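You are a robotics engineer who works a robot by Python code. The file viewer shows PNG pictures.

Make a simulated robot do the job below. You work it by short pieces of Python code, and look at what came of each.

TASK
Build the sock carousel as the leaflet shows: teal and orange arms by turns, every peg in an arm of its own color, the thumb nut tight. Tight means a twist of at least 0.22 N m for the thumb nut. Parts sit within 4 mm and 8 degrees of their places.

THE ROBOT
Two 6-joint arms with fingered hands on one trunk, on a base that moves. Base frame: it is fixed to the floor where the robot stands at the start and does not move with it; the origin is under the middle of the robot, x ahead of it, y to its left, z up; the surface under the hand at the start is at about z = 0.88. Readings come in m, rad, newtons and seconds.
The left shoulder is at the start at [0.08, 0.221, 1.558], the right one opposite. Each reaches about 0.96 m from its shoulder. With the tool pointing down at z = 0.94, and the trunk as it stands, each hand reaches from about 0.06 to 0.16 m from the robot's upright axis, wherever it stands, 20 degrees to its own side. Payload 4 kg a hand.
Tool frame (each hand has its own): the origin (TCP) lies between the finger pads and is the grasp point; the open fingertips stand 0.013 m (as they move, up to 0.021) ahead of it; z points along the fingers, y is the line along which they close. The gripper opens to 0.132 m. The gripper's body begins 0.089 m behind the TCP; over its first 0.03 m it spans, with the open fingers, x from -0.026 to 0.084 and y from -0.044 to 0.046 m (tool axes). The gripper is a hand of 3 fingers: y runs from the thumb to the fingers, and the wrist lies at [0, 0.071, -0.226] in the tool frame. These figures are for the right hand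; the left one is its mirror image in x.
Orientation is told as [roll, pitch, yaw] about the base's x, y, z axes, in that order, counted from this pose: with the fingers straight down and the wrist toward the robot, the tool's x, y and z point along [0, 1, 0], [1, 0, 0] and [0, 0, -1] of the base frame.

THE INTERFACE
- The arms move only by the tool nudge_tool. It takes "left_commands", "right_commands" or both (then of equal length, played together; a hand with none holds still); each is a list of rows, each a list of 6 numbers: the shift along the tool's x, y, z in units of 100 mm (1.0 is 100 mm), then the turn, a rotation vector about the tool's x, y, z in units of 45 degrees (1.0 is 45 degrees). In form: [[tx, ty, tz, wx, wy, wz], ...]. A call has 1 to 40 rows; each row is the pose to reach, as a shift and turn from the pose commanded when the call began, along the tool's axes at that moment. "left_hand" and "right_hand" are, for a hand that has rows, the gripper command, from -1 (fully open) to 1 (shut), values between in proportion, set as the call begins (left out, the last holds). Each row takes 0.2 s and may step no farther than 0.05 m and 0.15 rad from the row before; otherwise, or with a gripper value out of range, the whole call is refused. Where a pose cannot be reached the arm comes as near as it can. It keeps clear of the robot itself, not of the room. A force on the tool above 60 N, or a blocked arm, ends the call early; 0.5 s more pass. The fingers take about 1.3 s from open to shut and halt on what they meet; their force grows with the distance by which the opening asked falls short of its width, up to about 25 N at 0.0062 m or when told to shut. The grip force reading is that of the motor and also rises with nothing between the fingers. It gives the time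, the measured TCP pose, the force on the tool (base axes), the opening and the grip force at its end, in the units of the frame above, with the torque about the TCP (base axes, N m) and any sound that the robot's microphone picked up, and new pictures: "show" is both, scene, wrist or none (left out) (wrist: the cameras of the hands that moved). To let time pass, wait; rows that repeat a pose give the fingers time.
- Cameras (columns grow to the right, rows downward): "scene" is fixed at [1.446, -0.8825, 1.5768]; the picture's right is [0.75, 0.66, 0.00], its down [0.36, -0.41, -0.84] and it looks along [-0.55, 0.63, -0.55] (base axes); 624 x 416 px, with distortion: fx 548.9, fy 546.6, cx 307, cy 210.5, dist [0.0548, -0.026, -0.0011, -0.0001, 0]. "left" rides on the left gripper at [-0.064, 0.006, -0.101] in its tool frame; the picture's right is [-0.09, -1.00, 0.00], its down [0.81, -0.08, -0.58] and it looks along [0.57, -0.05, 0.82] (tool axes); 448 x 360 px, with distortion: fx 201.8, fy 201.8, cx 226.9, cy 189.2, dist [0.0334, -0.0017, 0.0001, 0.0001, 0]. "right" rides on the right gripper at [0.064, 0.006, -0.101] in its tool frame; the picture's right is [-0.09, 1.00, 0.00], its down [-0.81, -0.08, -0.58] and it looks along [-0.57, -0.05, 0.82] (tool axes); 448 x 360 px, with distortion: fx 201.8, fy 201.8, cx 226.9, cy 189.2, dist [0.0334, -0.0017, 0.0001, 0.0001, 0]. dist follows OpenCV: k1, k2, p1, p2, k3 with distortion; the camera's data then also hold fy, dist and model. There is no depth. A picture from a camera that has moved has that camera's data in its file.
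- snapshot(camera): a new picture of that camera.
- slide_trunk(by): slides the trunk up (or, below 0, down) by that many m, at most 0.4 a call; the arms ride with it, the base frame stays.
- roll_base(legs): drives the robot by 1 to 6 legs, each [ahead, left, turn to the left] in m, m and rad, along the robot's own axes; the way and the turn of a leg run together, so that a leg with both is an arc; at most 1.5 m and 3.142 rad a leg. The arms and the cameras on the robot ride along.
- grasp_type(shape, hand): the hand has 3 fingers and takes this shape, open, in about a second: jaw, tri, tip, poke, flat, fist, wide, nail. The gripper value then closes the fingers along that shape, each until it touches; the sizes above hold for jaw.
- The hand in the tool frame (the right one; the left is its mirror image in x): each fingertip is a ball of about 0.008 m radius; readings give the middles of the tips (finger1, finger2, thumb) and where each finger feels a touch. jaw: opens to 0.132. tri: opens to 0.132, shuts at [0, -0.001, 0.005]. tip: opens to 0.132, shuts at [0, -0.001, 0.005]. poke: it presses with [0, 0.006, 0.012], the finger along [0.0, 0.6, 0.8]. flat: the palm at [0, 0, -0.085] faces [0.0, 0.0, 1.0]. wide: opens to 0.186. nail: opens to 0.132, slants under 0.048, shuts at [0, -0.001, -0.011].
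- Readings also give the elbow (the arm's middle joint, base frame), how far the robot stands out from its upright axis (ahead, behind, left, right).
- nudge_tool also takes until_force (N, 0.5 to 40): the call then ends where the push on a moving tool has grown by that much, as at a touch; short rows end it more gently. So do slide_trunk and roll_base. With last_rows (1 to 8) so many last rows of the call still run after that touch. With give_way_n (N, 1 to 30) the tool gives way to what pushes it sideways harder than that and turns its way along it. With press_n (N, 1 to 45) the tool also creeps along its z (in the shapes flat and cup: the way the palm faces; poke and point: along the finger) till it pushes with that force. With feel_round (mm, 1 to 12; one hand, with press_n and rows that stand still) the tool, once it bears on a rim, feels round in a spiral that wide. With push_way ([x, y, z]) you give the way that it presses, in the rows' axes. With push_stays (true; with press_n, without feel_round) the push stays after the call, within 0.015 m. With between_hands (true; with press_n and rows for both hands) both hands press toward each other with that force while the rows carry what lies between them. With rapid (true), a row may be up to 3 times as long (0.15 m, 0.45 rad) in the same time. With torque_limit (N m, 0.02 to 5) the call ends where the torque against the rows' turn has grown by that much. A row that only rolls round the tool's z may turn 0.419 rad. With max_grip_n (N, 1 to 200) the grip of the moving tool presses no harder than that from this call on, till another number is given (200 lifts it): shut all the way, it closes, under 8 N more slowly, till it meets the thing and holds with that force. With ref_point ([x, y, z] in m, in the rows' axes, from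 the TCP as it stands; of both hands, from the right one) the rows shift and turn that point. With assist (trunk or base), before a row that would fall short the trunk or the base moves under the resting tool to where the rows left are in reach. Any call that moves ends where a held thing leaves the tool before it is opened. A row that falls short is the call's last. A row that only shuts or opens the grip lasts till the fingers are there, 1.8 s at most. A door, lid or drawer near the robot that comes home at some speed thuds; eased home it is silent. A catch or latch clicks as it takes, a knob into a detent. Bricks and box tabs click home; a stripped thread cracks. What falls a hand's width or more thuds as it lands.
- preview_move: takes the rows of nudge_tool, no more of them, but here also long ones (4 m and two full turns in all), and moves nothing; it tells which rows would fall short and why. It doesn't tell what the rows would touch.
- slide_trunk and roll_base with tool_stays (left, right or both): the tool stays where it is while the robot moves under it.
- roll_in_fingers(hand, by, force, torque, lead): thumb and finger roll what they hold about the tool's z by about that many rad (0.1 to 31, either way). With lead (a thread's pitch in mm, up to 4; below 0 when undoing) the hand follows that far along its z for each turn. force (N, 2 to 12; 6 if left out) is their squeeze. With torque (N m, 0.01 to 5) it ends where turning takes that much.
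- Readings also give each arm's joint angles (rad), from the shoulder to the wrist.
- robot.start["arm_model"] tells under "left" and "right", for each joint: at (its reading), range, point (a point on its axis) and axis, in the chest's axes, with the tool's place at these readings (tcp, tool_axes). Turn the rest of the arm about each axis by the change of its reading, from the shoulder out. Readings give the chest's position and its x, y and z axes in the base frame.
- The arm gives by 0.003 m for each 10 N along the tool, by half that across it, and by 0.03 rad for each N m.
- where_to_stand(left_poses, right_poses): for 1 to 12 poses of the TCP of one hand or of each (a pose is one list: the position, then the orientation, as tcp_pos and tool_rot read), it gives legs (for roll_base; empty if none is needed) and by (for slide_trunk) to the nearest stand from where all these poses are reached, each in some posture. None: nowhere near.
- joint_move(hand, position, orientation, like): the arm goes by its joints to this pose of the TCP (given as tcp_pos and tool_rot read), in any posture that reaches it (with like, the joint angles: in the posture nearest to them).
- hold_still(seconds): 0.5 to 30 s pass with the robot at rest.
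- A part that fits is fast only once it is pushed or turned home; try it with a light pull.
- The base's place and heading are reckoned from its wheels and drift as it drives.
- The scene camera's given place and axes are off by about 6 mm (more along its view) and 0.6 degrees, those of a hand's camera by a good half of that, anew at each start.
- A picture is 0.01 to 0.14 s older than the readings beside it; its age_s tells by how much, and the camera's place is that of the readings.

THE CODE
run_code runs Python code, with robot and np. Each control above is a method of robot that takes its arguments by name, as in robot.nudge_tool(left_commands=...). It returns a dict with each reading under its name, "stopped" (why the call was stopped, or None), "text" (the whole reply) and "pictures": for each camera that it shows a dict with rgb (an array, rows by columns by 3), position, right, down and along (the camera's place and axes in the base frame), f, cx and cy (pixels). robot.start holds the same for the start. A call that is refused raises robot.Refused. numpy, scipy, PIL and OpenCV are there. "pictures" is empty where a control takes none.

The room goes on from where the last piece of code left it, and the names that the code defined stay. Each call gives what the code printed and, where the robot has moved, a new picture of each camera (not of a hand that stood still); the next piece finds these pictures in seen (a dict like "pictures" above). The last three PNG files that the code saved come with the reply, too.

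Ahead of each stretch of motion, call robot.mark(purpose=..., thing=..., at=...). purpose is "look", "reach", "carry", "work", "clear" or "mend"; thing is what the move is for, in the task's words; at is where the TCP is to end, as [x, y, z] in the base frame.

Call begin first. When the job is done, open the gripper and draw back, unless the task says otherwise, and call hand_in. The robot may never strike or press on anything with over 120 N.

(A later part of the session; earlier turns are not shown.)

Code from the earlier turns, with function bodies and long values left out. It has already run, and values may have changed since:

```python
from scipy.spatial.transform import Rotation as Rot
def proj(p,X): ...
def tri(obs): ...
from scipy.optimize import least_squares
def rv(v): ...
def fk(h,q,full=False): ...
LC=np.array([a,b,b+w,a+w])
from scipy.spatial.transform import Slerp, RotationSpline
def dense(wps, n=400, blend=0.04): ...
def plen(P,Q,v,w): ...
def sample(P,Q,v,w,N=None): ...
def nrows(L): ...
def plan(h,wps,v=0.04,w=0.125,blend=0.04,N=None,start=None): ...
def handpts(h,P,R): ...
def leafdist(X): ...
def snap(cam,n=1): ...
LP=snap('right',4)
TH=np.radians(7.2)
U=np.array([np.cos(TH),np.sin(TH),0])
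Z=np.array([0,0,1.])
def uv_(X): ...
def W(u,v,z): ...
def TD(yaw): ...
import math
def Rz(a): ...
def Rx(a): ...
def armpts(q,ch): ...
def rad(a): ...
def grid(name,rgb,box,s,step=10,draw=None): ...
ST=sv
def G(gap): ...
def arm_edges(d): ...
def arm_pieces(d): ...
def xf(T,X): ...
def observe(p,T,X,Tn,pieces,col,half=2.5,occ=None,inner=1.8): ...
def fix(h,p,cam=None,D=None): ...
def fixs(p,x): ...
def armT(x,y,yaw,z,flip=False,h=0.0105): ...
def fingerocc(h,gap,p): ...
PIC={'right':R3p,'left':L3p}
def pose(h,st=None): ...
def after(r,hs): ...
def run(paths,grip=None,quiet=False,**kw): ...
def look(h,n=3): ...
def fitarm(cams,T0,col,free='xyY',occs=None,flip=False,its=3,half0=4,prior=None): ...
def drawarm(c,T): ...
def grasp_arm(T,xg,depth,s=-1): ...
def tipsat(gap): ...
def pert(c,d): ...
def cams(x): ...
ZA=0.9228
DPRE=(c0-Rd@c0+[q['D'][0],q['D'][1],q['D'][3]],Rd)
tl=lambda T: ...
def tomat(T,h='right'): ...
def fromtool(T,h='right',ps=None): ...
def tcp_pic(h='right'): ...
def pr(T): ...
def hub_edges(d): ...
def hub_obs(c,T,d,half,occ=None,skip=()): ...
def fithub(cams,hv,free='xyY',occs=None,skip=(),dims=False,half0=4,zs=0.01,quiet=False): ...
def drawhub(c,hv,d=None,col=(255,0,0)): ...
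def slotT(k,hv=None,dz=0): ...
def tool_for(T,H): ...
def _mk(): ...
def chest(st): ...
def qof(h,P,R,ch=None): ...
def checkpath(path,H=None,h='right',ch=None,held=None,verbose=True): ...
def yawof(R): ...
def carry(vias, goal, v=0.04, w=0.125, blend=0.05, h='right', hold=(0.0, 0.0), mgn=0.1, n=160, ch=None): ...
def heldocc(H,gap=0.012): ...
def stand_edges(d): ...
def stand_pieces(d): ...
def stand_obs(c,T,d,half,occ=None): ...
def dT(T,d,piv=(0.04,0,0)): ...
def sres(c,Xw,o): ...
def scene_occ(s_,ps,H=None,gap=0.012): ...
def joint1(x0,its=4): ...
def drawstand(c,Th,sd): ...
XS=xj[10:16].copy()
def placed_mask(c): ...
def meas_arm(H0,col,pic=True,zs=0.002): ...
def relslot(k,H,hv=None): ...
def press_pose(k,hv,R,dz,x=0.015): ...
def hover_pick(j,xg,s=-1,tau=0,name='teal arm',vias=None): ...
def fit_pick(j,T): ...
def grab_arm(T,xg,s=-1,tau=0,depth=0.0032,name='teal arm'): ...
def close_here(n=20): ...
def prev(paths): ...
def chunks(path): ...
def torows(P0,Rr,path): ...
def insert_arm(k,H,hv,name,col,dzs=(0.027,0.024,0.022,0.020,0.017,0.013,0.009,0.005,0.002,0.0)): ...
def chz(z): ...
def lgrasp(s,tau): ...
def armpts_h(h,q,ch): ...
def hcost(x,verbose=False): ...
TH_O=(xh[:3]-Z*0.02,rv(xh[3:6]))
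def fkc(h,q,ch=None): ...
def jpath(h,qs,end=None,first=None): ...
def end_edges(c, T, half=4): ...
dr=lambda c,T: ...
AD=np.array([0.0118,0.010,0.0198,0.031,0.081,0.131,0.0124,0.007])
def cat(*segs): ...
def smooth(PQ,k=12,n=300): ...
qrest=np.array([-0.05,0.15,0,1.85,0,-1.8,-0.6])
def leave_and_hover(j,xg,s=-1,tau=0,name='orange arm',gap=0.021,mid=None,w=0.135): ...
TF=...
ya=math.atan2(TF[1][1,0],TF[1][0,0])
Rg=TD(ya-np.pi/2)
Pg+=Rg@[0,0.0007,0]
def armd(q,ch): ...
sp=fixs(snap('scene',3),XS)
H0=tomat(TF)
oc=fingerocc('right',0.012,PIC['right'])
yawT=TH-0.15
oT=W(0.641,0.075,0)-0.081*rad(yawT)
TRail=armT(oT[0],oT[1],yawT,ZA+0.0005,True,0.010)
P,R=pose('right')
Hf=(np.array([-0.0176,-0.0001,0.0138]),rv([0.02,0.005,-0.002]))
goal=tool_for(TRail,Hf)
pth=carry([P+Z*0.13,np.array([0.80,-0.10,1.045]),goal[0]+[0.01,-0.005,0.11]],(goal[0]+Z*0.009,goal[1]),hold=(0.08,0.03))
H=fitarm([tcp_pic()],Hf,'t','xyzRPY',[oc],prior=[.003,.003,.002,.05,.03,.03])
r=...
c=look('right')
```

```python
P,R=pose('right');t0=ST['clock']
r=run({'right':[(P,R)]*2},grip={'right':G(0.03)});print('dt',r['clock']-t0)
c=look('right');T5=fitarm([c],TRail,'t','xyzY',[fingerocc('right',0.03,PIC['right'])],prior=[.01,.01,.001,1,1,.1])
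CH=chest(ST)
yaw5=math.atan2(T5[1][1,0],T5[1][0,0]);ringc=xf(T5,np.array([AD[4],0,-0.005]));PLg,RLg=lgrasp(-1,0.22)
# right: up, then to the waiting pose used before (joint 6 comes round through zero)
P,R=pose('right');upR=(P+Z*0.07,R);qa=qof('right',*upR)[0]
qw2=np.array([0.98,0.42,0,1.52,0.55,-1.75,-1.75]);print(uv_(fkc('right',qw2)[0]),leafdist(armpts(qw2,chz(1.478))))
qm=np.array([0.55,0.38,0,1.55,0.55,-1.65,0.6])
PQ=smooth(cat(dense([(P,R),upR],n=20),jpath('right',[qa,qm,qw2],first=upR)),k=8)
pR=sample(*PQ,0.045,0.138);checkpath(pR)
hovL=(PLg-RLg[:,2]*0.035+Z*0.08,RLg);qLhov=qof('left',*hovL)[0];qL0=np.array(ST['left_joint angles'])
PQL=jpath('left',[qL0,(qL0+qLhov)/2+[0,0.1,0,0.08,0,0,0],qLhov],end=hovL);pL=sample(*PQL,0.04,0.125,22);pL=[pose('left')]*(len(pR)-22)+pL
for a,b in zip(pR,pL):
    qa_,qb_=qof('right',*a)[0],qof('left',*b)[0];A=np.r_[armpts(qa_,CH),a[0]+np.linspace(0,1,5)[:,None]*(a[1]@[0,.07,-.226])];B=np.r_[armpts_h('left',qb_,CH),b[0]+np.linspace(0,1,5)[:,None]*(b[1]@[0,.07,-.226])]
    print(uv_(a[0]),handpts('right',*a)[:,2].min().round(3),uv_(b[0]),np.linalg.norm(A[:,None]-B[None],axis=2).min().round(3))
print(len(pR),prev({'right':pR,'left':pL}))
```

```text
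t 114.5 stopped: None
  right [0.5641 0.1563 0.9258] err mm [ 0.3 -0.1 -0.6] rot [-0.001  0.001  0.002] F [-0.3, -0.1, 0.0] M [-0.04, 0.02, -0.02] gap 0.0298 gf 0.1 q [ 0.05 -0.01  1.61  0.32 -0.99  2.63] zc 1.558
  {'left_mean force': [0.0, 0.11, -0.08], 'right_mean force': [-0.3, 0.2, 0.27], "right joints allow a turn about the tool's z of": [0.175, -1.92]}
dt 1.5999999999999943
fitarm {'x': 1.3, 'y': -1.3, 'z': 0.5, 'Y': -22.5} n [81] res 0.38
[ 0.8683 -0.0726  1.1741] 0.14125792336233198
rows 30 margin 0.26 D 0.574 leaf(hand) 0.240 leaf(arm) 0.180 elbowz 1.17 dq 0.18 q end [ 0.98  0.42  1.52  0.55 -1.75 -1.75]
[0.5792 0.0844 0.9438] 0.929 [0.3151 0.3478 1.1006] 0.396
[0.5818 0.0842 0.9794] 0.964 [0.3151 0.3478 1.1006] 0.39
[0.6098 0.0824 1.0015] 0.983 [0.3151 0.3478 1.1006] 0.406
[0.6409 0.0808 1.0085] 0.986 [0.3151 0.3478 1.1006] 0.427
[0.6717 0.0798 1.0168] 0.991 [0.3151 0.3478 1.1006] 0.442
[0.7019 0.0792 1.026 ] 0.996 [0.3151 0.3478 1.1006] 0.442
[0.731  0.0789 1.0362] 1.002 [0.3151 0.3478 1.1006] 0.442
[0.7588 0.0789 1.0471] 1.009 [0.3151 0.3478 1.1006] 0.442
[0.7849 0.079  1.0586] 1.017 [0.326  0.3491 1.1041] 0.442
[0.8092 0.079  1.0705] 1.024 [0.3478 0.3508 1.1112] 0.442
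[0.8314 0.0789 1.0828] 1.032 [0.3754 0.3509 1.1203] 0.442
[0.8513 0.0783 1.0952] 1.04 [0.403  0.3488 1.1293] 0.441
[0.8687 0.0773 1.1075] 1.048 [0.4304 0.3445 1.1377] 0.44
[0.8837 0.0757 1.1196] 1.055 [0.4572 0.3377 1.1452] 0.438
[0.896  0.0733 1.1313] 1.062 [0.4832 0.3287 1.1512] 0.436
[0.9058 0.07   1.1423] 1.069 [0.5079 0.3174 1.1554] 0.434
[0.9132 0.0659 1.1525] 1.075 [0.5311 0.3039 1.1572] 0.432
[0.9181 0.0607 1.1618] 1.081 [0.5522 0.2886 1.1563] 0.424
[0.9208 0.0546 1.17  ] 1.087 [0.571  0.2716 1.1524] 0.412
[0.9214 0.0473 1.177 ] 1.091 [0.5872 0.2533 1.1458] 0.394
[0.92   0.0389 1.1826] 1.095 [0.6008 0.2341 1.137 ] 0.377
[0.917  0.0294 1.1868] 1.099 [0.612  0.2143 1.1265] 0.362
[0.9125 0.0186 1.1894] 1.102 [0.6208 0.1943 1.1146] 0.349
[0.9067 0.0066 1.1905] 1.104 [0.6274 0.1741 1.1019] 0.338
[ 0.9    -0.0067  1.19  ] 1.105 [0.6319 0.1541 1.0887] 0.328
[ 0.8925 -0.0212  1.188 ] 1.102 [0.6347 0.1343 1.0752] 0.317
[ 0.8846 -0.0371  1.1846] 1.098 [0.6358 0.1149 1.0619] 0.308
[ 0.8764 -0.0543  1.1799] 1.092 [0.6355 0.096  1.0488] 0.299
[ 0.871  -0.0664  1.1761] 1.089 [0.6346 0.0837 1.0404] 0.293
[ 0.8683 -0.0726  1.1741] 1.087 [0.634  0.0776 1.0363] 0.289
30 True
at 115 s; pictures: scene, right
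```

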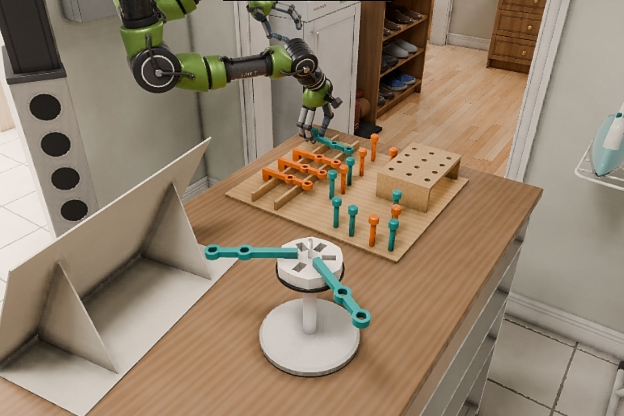

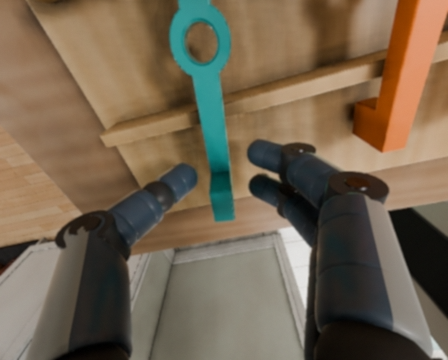

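```python
robot.mark(purpose='mend',thing='fallen teal arm',at=list(PLg))
r=run({'right':pR,'left':pL},grip={'left':G(0.04),'right':G(0.026)})
r=after(robot.slide_trunk(by=-0.08),['left','right']);print(r['stopped'],r['chest position'])
c=look('left');ocl=fingerocc('left',0.04,PIC['left']);T5=fitarm([c],T5,'t','xyzY',[ocl],prior=[.01,.01,.0015,1,1,.1],half0=7)
grid('a.png',c['rgb'],(60,0,400,300),3,20,drawarm(c,T5));L8p=PIC['left'];R8p=snap('right',3)
```

```text
t 121.1 stopped: None
  right [0.8731 0.0364 1.1749] err mm [ 2.5 -0.4  0.9] rot [0.003 0.007 0.002] F [0.2, -0.1, 0.1] M [-0.01, 0.01, -0.03] gap 0.0267 gf 0.0 q [ 0.98  0.42  1.53  0.56 -1.76 -1.75] zc 1.5583
  left [0.6191 0.158  1.0368] err mm [-0.2  1.6  0.5] rot [ 0.002 -0.001 -0.   ] F [0.1, 0.1, 0.0] M [-0.01, 0.01, -0.01] gap 0.0399 gf 0.0 q [-0.9   0.63  0.99 -0.64 -1.26 -1.69] zc 1.5583
  {"left joints allow a turn about the tool's z of": [1.047, -0.873], "right joints allow a turn about the tool's z of": [0.349, -1.222]}
None [0.1694, -0.2385, 1.4777]
fitarm {'x': 1.3, 'y': 0.4, 'z': 2.1, 'Y': 2.1} n [115] res 0.39
at 123 s; pictures: scene, right, left, a.png
```

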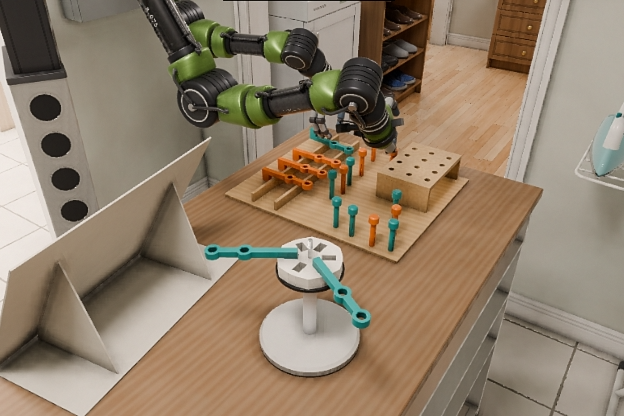

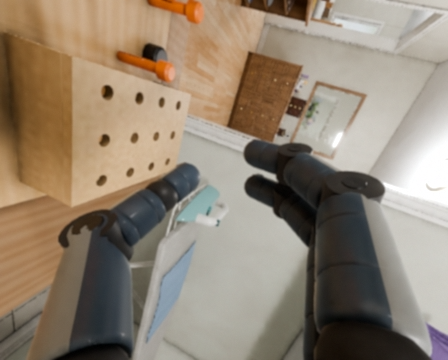

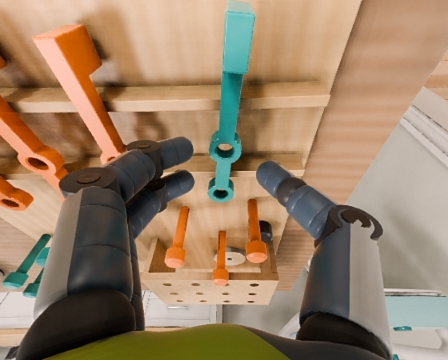

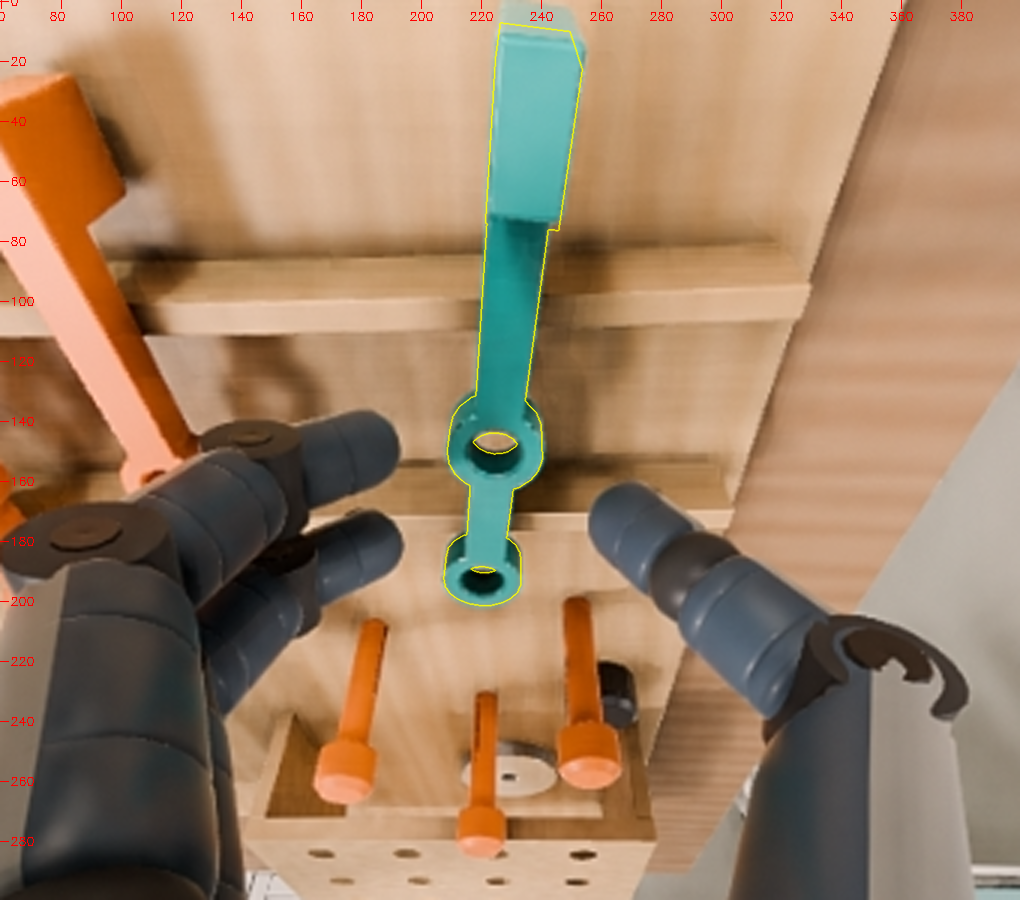

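```python
T5=fitarm([c],(np.r_[T5[0][:2],ZA-0.01],T5[1]),'t','xyY',[ocl],half0=5)
yaw5=math.atan2(T5[1][1,0],T5[1][0,0]);ringc=xf(T5,np.array([AD[4],0,-0.005]));PLg,RLg=lgrasp(-1,0.22)
r=run({'left':plan('left',[(PLg,RLg)],v=0.009)},until_force=4);H0=tomat(T5,'left')
r=run({'left':[pose('left')]*2},grip={'left':1},max_grip_n=20)
assert 0.012<r['left_finger_gap']<0.026
r=after(robot.slide_trunk(by=0.08),['left','right']);print(r['stopped'],r['chest position'],r['left_finger_gap'],r.get('left_touch'))
c=look('left');ocl=fingerocc('left',0.022,PIC['left'])
HL=fitarm([tcp_pic('left')],H0,'t','xyzRPY',[ocl],prior=[.002,.003,.001,.05,.02,.1],half0=6,its=5);print(HL[0],Rot.from_matrix(H0[1].T@HL[1]).as_rotvec())
grid('a.png',c['rgb'],(60,0,400,300),3,20,drawarm(tcp_pic('left'),HL))
CH=chest(ST);TH_O2=(TH_O[0]+W(-0.012,0,0),TH_O[1])
HR=(np.array([0.020,-0.0005,0.0015]),Rz(np.pi)@Rx(np.pi))
PRh,RRh=tool_for(TH_O2,HR);PLh,RLh=tool_for(TH_O2,HL)
preR=(PRh-RRh[:,2]*0.04,RRh);qRpre=qof('right',*preR)[0];qLh=qof('left',PLh,RLh)[0]
qL0=np.array(ST['left_joint angles']);qR0=np.array(ST['right_joint angles'])
qLm=qof('left',*(lambda a,b:((a[0]+b[0])/2+Z*0.02,Slerp([0,1],Rot.from_matrix([a[1],b[1]]))(0.42).as_matrix()))(pose('left'),(PLh,RLh)))[0]
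PLw,QLw=jpath('left',[qL0,qLm,qLh],end=(PLh,RLh));qRm=qof('right',PRh-RRh[:,2]*0.11+U*0.02,RRh@Rx(0.1))[0];PRw,QRw=jpath('right',[qR0,qRm,qRpre],end=preR)
NL=nrows(plen(PLw,QLw,0.04,0.125)[-1]);N=max(NL+4,nrows(plen(PRw,QRw,0.04,0.125)[-1]))
pL=sample(PLw,QLw,0.04,0.125,N-4);pL+=[pL[-1]]*4;pR=sample(PRw,QRw,0.04,0.125,N)
checkpath(pR);checkpath(pL,h='left')
print([round(float(np.linalg.norm(xf(b,xf(HL,np.array([[0,0,0],[0.07,0,0],[0.144,0,-0.01],[0,0,-0.03]])))-a[0],axis=1).min()),3) for a,b in zip(pR,pL)],prev({'right':pR,'left':pL}))
```

```text
fitarm {'x': -2.3, 'y': 0.0, 'Y': 0.5} n [101] res 0.19
t 124.7 stopped: None
  left [0.6259 0.1565 0.9218] err mm [-0.1  0.7 -0.4] rot [ 0.001 -0.002  0.004] F [0.0, -0.9, -0.7] M [-0.01, 0.0, -0.02] gap 0.0399 gf 0.0 q [-0.9   0.68  0.8  -0.68 -1.15 -1.59] zc 1.4777
  {"left joints allow a turn about the tool's z of": [1.047, -0.524]}
t 126.5 stopped: None
  left [0.6257 0.1564 0.9217] err mm [-0.2 -0.1 -0.1] rot [ 0.  0. -0.] F [0.3, 0.7, -0.7] M [0.01, 0.0, 0.01] gap 0.0171 gf 20.0 q [-0.9   0.68  0.8  -0.68 -1.15 -1.59] zc 1.4777
  {'left_mean force': [-0.07, 0.0, 0.07], 'left_touch': [[-0.0095, 0.0102, 0.0048], [0.0087, 0.0118, 0.0047], [0.0018, -0.0112, 0.0043]], 'right_mean force': [-0.18, -0.01, 0.05], "left joints allow a turn about the tool's z of": [1.047, -0.524]}
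None [0.1716, -0.2387, 1.5594] 0.0168 [[-0.0087, 0.01, 0.0051], [0.0084, 0.0113, 0.0046], [0.0016, -0.0107, 0.0035]]
fitarm {'x': -0.0, 'y': -3.9, 'z': -0.8, 'R': 56.0, 'P': 20.5, 'Y': 116.7} n [79] res 0.27
[-0.0796 -0.0088 -0.0089] [0.056  0.0205 0.1167]
rows 19 margin 0.08 D 0.589 leaf(hand) 0.229 leaf(arm) 0.174 elbowz 1.18 dq 0.04 q end [ 0.67  0.1   1.57  1.11 -1.79 -1.56]
rows 19 margin 0.49 D 0.695 leaf(hand) 0.412 leaf(arm) 9.000 elbowz 9.00 dq 0.11 q end [-0.45  0.8   0.77  0.68 -1.52 -1.36]
[0.262, 0.244, 0.224, 0.206, 0.19, 0.177, 0.168, 0.161, 0.157, 0.154, 0.141, 0.131, 0.122, 0.114, 0.098, 0.081, 0.063, 0.052, 0.046] True
at 128 s; pictures: scene, right, left, a.png
```

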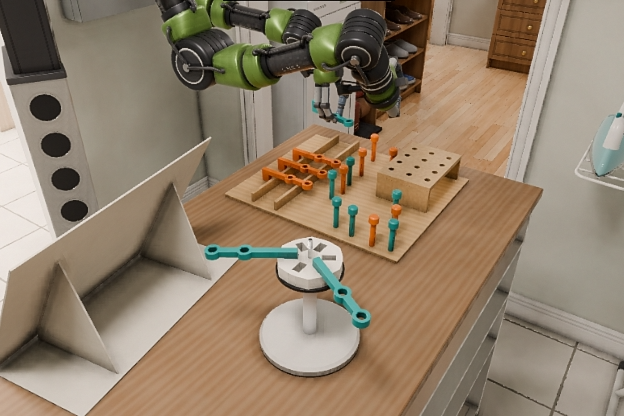

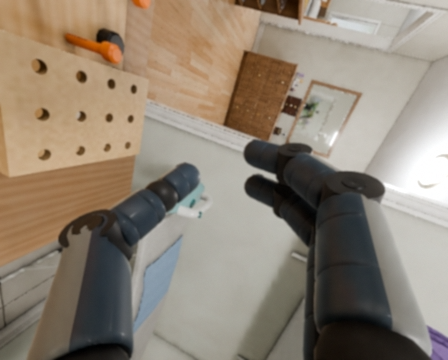

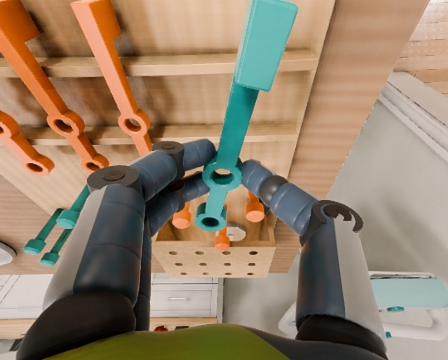

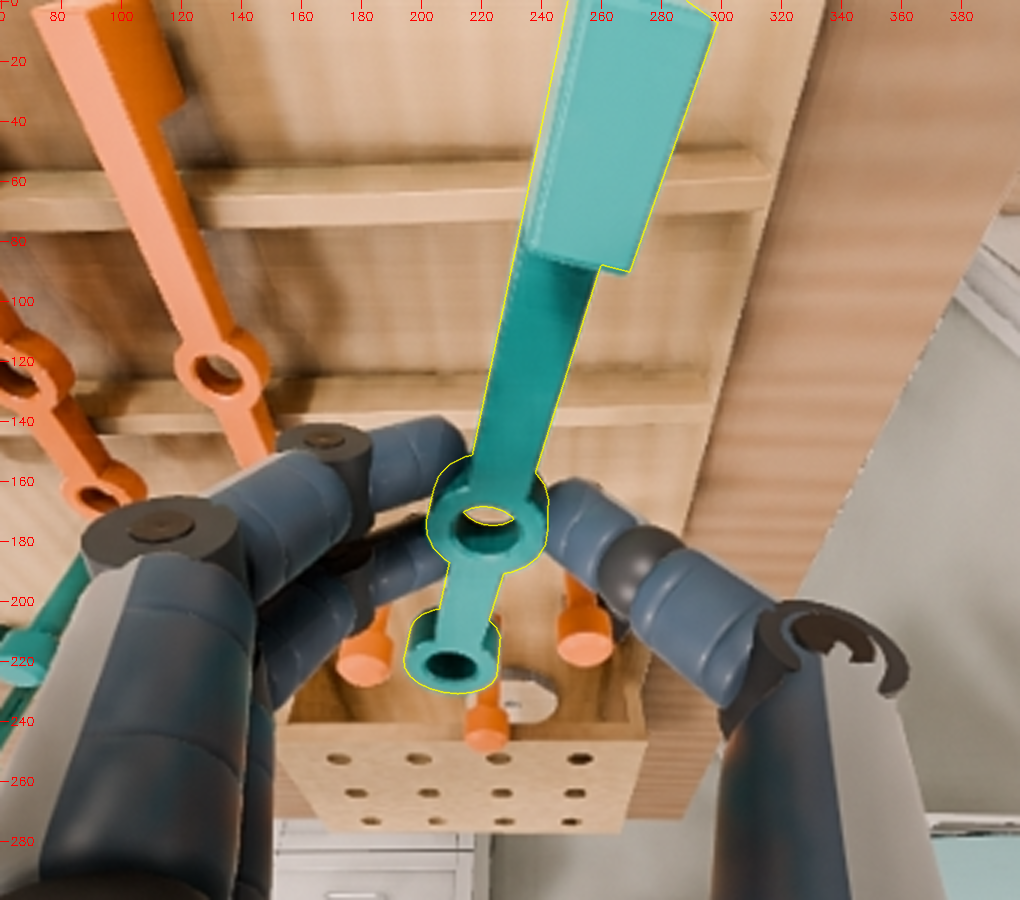

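```python
R9p=snap('right',3);L9p=PIC['left']
robot.mark(purpose='mend',thing='fallen teal arm',at=list(PRh))
r=run({'right':pR,'left':pL})
def fit_handover(T0):
    cl=look('left');cr=look('right');ocr=fingerocc('right',0.026,PIC['right']);X,Tn=arm_edges(AD);pcs=arm_pieces(AD);v=np.zeros(6)
    for it in range(6):
        Tt=dT(T0,v);hf=7 if it<2 else 3;O1=observe(cr,Tt,X,Tn,pcs,'t',hf,ocr);O2=observe(cl,Tt,X,Tn,pcs,'t',hf,ocl)
        f=lambda v:np.r_[sres(cr,xf(dT(T0,v),X),O1)/0.5,sres(cl,xf(dT(T0,v),X),O2)/0.5,v/[.004,.004,.004,.05,.05,.05]]
        s=least_squares(f,v,loss='soft_l1',x_scale=0.001);v=s.x
    Tr=dT(T0,v);Ht=tomat(Tr);print('in right tool',(Ht[0]*1000).round(1),np.degrees(Rot.from_matrix(HR[1].T@Ht[1]).as_rotvec()).round(1),'res',np.median(np.abs(s.fun))*.5,(v*1000).round(1))
    grid('a.png',cr['rgb'],(160,90,300,300),4,20,drawarm(cr,Tr));grid('b.png',cl['rgb'],(140,0,380,250),3,20,drawarm(cl,Tr));return Tr
Tr=fit_handover(fromtool(HL,'left'))
```

```text
t 132.2 stopped: None
  right [0.6156 0.1334 1.1674] err mm [1.8 0.  1. ] rot [ 0.    -0.004  0.   ] F [-0.2, -0.2, -0.2] M [-0.03, -0.01, -0.01] gap 0.0267 gf 0.0 q [ 0.67  0.09  1.59  1.11 -1.8  -1.56] zc 1.5593
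  left [0.628  0.2103 1.1758] err mm [-0.8  1.2  1. ] rot [-0.002 -0.    -0.007] F [1.1, 0.0, 0.3] M [0.03, 0.02, -0.03] gap 0.0169 gf 20.2 q [-0.45  0.79  0.79  0.68 -1.54 -1.36] zc 1.5593
  {'left_touch': [[-0.0087, 0.0096, 0.0048], [0.0083, 0.0113, 0.0045], [0.0011, -0.0113, 0.0031]], "left joints allow a turn about the tool's z of": [1.571, -0.349], "right joints allow a turn about the tool's z of": [0.349, -1.396]}
in right tool [20.9 -3.6 40.7] [-0.7  1.6  1.5] res 0.5691754799521138 [  0.4  -1.6   2.5 -12.8  35.5  29.5]
at 132 s; pictures: scene, right, left, a.png, b.png
```

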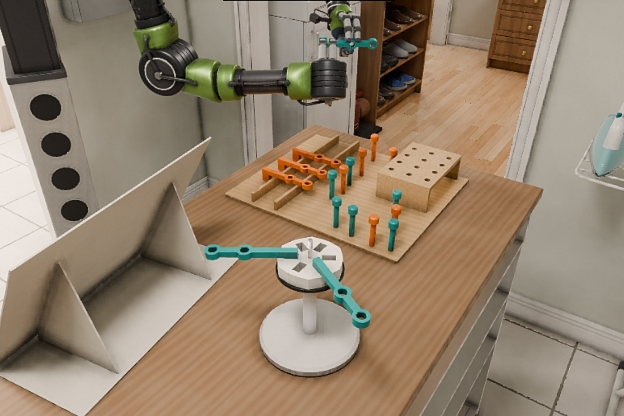

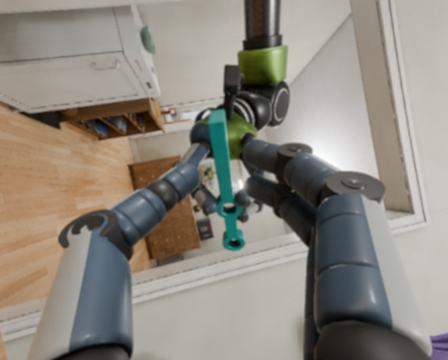

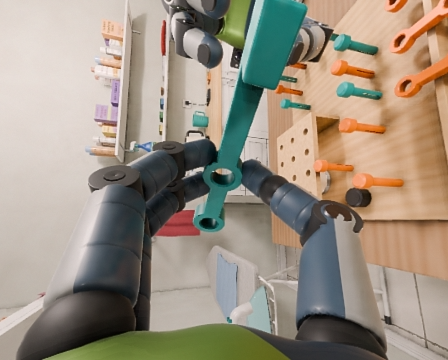

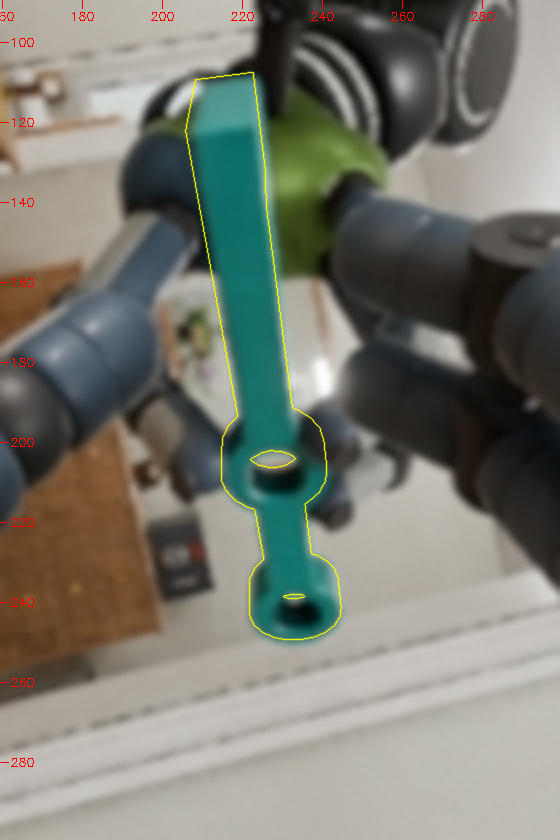

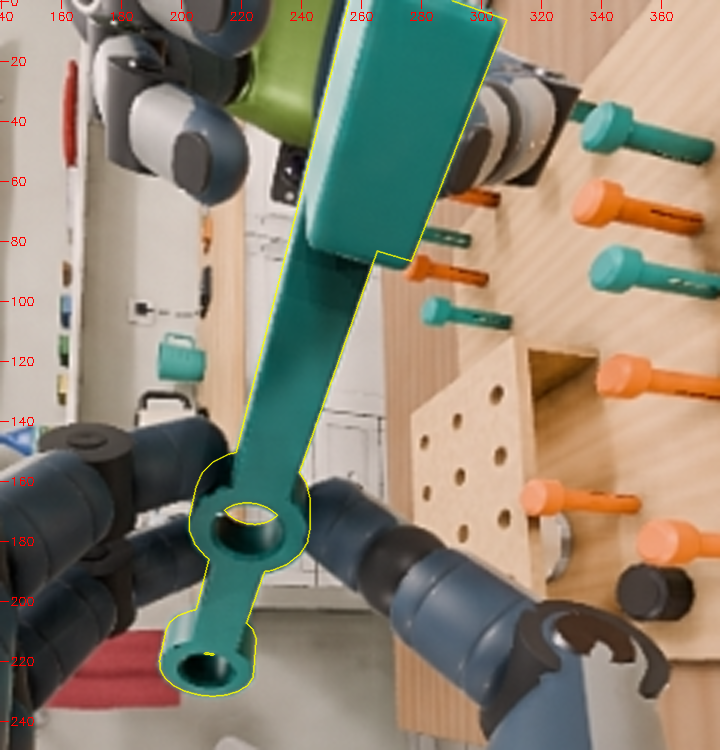

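```python
HR=(np.array([0.020,-0.0008,0.0019]),Rz(np.pi)@Rx(np.pi))
r=run({'right':plan('right',[tool_for(Tr,HR)],v=0.009)},until_force=4)
Tr=fit_handover(Tr)
```

```text
t 134.7 stopped: None
  right [0.5901 0.1632 1.1723] err mm [ 0.2  0.6 -1.6] rot [-0.006  0.003 -0.005] F [-0.1, 0.5, 0.5] M [0.01, 0.02, 0.0] gap 0.0267 gf 0.0 q [ 0.58  0.08  1.63  1.09 -1.73 -1.52] zc 1.5593
  {'left_touch': [[-0.009, 0.0089, 0.0052], [0.0084, 0.0108, 0.0043], [0.0011, -0.0106, 0.0041]], "right joints allow a turn about the tool's z of": [0.524, -1.396]}
in right tool [18.7  0.1 -0.6] [-0.1  1.   0.1] res 0.7020893394826111 [ 1.9 -0.7  2.  -4.5 10.1 -2.4]
at 135 s; pictures: scene, right, a.png, b.png
```

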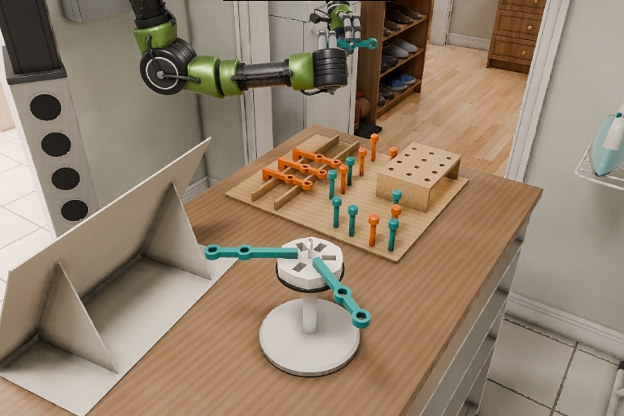

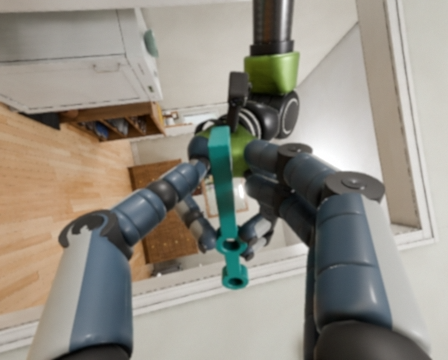

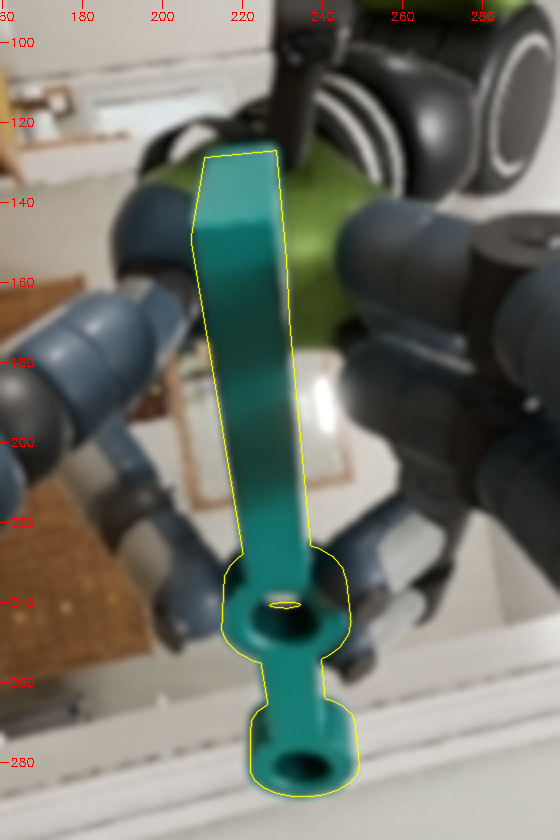

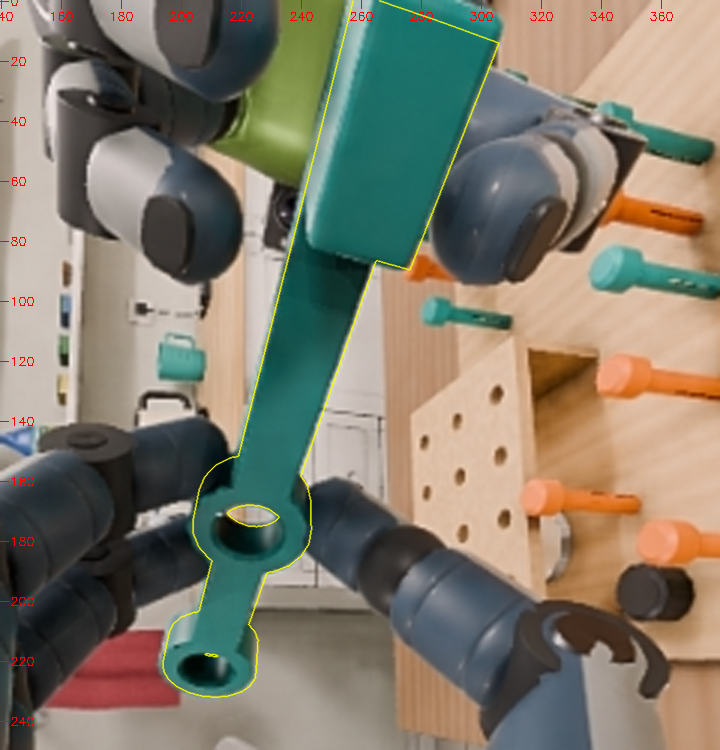

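```python
P,R=pose('right');Ht=tomat(Tr)
r=run({'right':[(P+R@[0,0.0003,-0.0018],R)]*2},quiet=True)
r=close_here();H=(np.array([0.019,0.0003,0.0012]),Ht[1])
assert len(r.get('right_touch',[]))==3 and r['right_finger_gap']>0.006
PL_,RL_=pose('left')
r=run({'left':[(PL_,RL_)]*2},grip={'left':G(0.045)});assert r['right_finger_gap']>0.006
goal=tool_for(slotT(1,dz=0.031),H);gup=(goal[0]+Z*0.05,goal[1]);P,R=pose('right');bk=(P-R[:,2]*0.03,R)
qa=qof('right',*bk)[0];qb=qof('right',*gup)[0];qm=(qa+qb)/2+np.array([-0.08,0.1,0,0,0,0.1,0])
PQ=smooth(cat(dense([(P,R),bk],n=20),jpath('right',[qa,qm,qb],first=bk,end=gup),dense([gup,goal],n=20)),k=8)
pR=sample(*PQ,0.047,0.143);pR=[(P,R)]*(40-len(pR))+pR;checkpath(pR,H)
PL_,RL_=pose('left');bl=(PL_-RL_[:,2]*0.07,RL_)
PQL=smooth(cat(dense([(PL_,RL_),bl],n=20),jpath('left',[qof('left',*bl)[0],qrest],first=bl)));pL=sample(*PQL,0.04,0.125,18);pL+=[pL[-1]]*(len(pR)-len(pL))
cl_=[round(float(np.linalg.norm(xf(a,xf(H,np.array([[0,0,-0.031],[0.04,0,-0.01],[0.081,0,-0.01],[0.144,0,-0.01]])))-b[0],axis=1).min()),3) for a,b in zip(pR,pL)];print(cl_[:8],len(pR))
assert prev({'right':pR,'left':pL})
robot.mark(purpose='carry',thing='teal arm',at=list(tool_for(slotT(1),H)[0]))
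r=run({'right':pR,'left':pL})
H,hv=meas_arm(H,'t');relslot(1,H,hv)
```

```text
t 136.8 stopped: None
  right [0.5883 0.1618 1.1736] err mm [ 0.1 -0.  -0. ] rot [ 0.001  0.    -0.   ] F [-0.1, 0.7, -0.3] M [0.06, 0.03, 0.02] gap 0.0109 gf 19.8 q [ 0.58  0.08  1.63  1.1  -1.73 -1.52] zc 1.5593
  {'left_mean force': [-0.14, 0.1, -0.27], 'left_touch': [[-0.0091, 0.0095, 0.0048], [0.0087, 0.0107, 0.0046], [0.0005, -0.0105, 0.0043]], 'right_mean force': [-0.19, 0.09, -0.07], 'right_touch': [[0.0123, 0.0058, 0.0037], [-0.0116, 0.0057, 0.004], [-0.0009, -0.006, 0.0034]], "right joints allow a turn about the tool's z of": [0.349, -1.396]}
t 138.2 stopped: None
  left [0.6279 0.2103 1.1759] err mm [-0.1  0.   0.1] rot [0. 0. 0.] F [0.6, 1.0, -0.3] M [-0.02, -0.02, -0.01] gap 0.0454 gf 0.2 q [-0.45  0.79  0.79  0.68 -1.54 -1.36] zc 1.5593
  {'left_mean force': [0.11, -0.24, -0.19], 'right_mean force': [-0.03, 0.24, 0.01], 'right_touch': [[0.0114, 0.006, 0.0041], [-0.011, 0.0065, 0.0053], [0.0002, -0.0063, 0.003]], "left joints allow a turn about the tool's z of": [1.571, -0.349]}
rows 40 margin 0.18 D 0.596 leaf(hand) 0.192 leaf(arm) 0.135 elbowz 1.19 dq 0.14 q end [ 1.38  0.5   1.41  0.24 -1.25  2.81]
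[0.01, 0.034, 0.064, 0.104, 0.133, 0.164, 0.207, 0.257] 40
t 146.7 stopped: None
  right [ 1.0088 -0.3456  1.0977] err mm [ 2.3  0.9 -1.8] rot [0.001 0.001 0.002] F [0.2, 0.1, 0.3] M [0.01, -0.02, 0.01] gap 0.0101 gf 19.6 q [ 1.38  0.5   1.41  0.24 -1.25  2.81] zc 1.5584
  left [0.2666 0.3838 1.1035] err mm [-1.8  0.1  0.7] rot [0.001 0.004 0.001] F [0.2, 0.1, 1.1] M [0.02, 0.03, 0.02] gap 0.0456 gf 0.2 q [-0.04  0.15  1.86 -0.   -1.8  -0.61] zc 1.5584
  {'right_touch': [[0.0122, 0.0063, 0.0037], [-0.0113, 0.0061, 0.0041], [0.0002, -0.0057, 0.0028]], "left joints allow a turn about the tool's z of": [2.094, -3.665], "right joints allow a turn about the tool's z of": [0.175, -1.745]}
meas n [66, 34, 75, 27, 66, 62] res 0.15 dtool [ 0.5 -0.1  1.1 -0.1 -0.5  1.6] H (array([18.2, -0.2,  1.3]), array([  -4.3 ,    3.42, -179.72])) dhub [-0.   0.   3.3]
tenon tip vs seat mm [ 0.2 -4.7 30. ] rot deg [-2.07  1.75 -0.3 ]
at 147 s; pictures: scene, right, left, a.png, b.png
```

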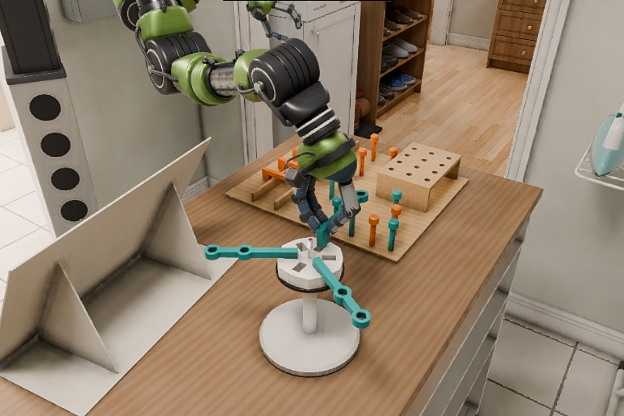

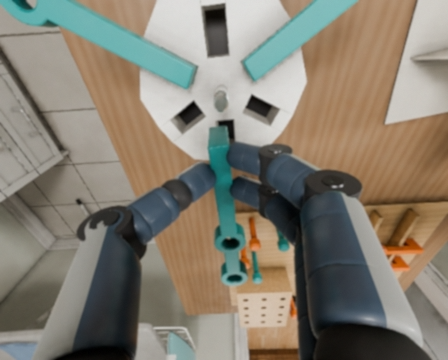

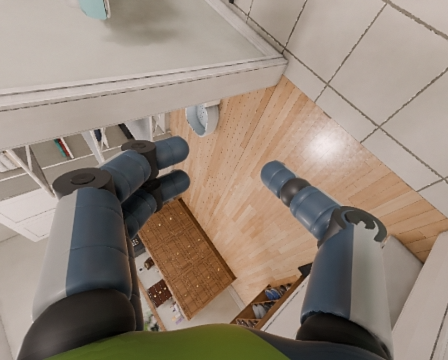

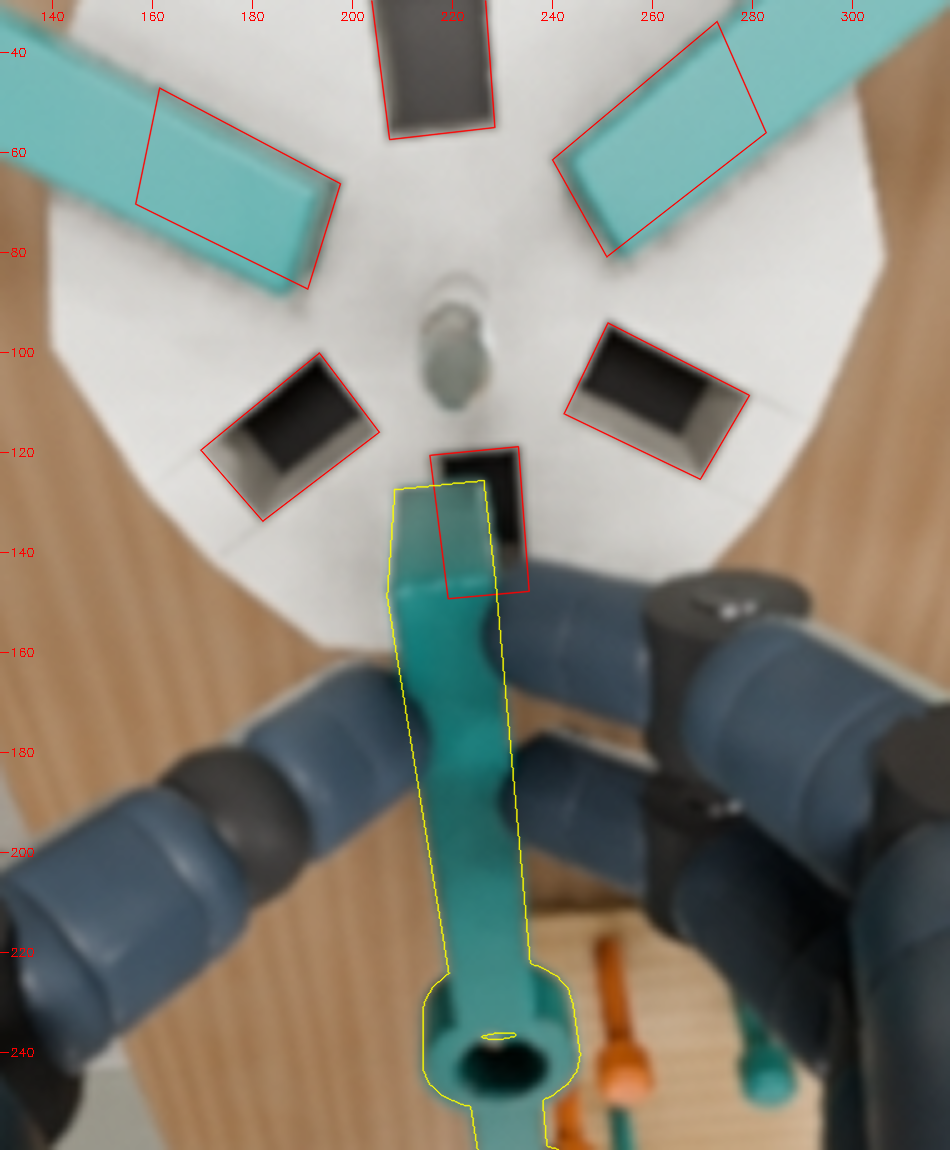

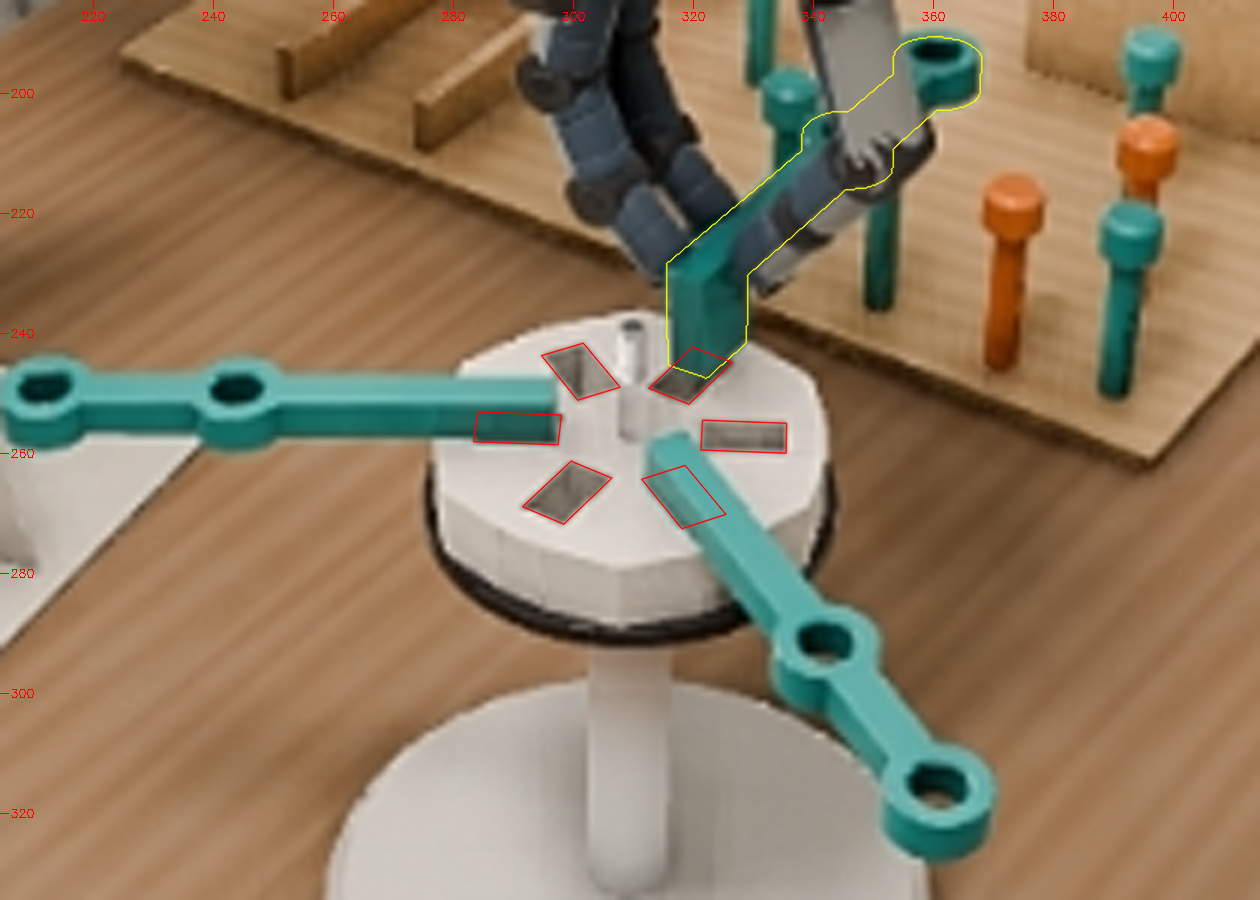

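```python
H2,hv2=insert_arm(1,H,hv,'teal arm','t',dzs=(0.029,0.026,0.024,0.022,0.020,0.017,0.013,0.009,0.005,0.002,0.0))
```

```text
t 149.4 stopped: None
  right [ 1.0061 -0.3477  1.0687] err mm [ 0.1 -0.3 -0.5] rot [ 0.001 -0.006  0.002] F [0.1, 0.8, 3.9] M [-0.05, -0.02, -0.02] gap 0.0102 gf 20.1 q [ 1.39  0.51  1.32  0.28 -1.22  2.78] zc 1.5581
  {'right_touch': [[0.0119, 0.0058, 0.0033], [-0.0127, 0.0059, 0.0045], [0.0004, -0.0065, 0.0032]], "right joints allow a turn about the tool's z of": [0.175, -1.92]}
meas n [64, 23, 56, 22, 46, 53] res 0.16 dtool [ 0.  -0.   2.5 -0.9 -1.1  2.1] H (array([17.6, -0.2,  0.6]), array([  -6.03,    2.12, -179.53])) dhub [-0.1 -0.1  4.8]
tenon tip vs seat mm [-0.3 -0.   2.5] rot deg [0.4  1.18 0.03]
at 149 s; pictures: scene, right, a.png, b.png
```

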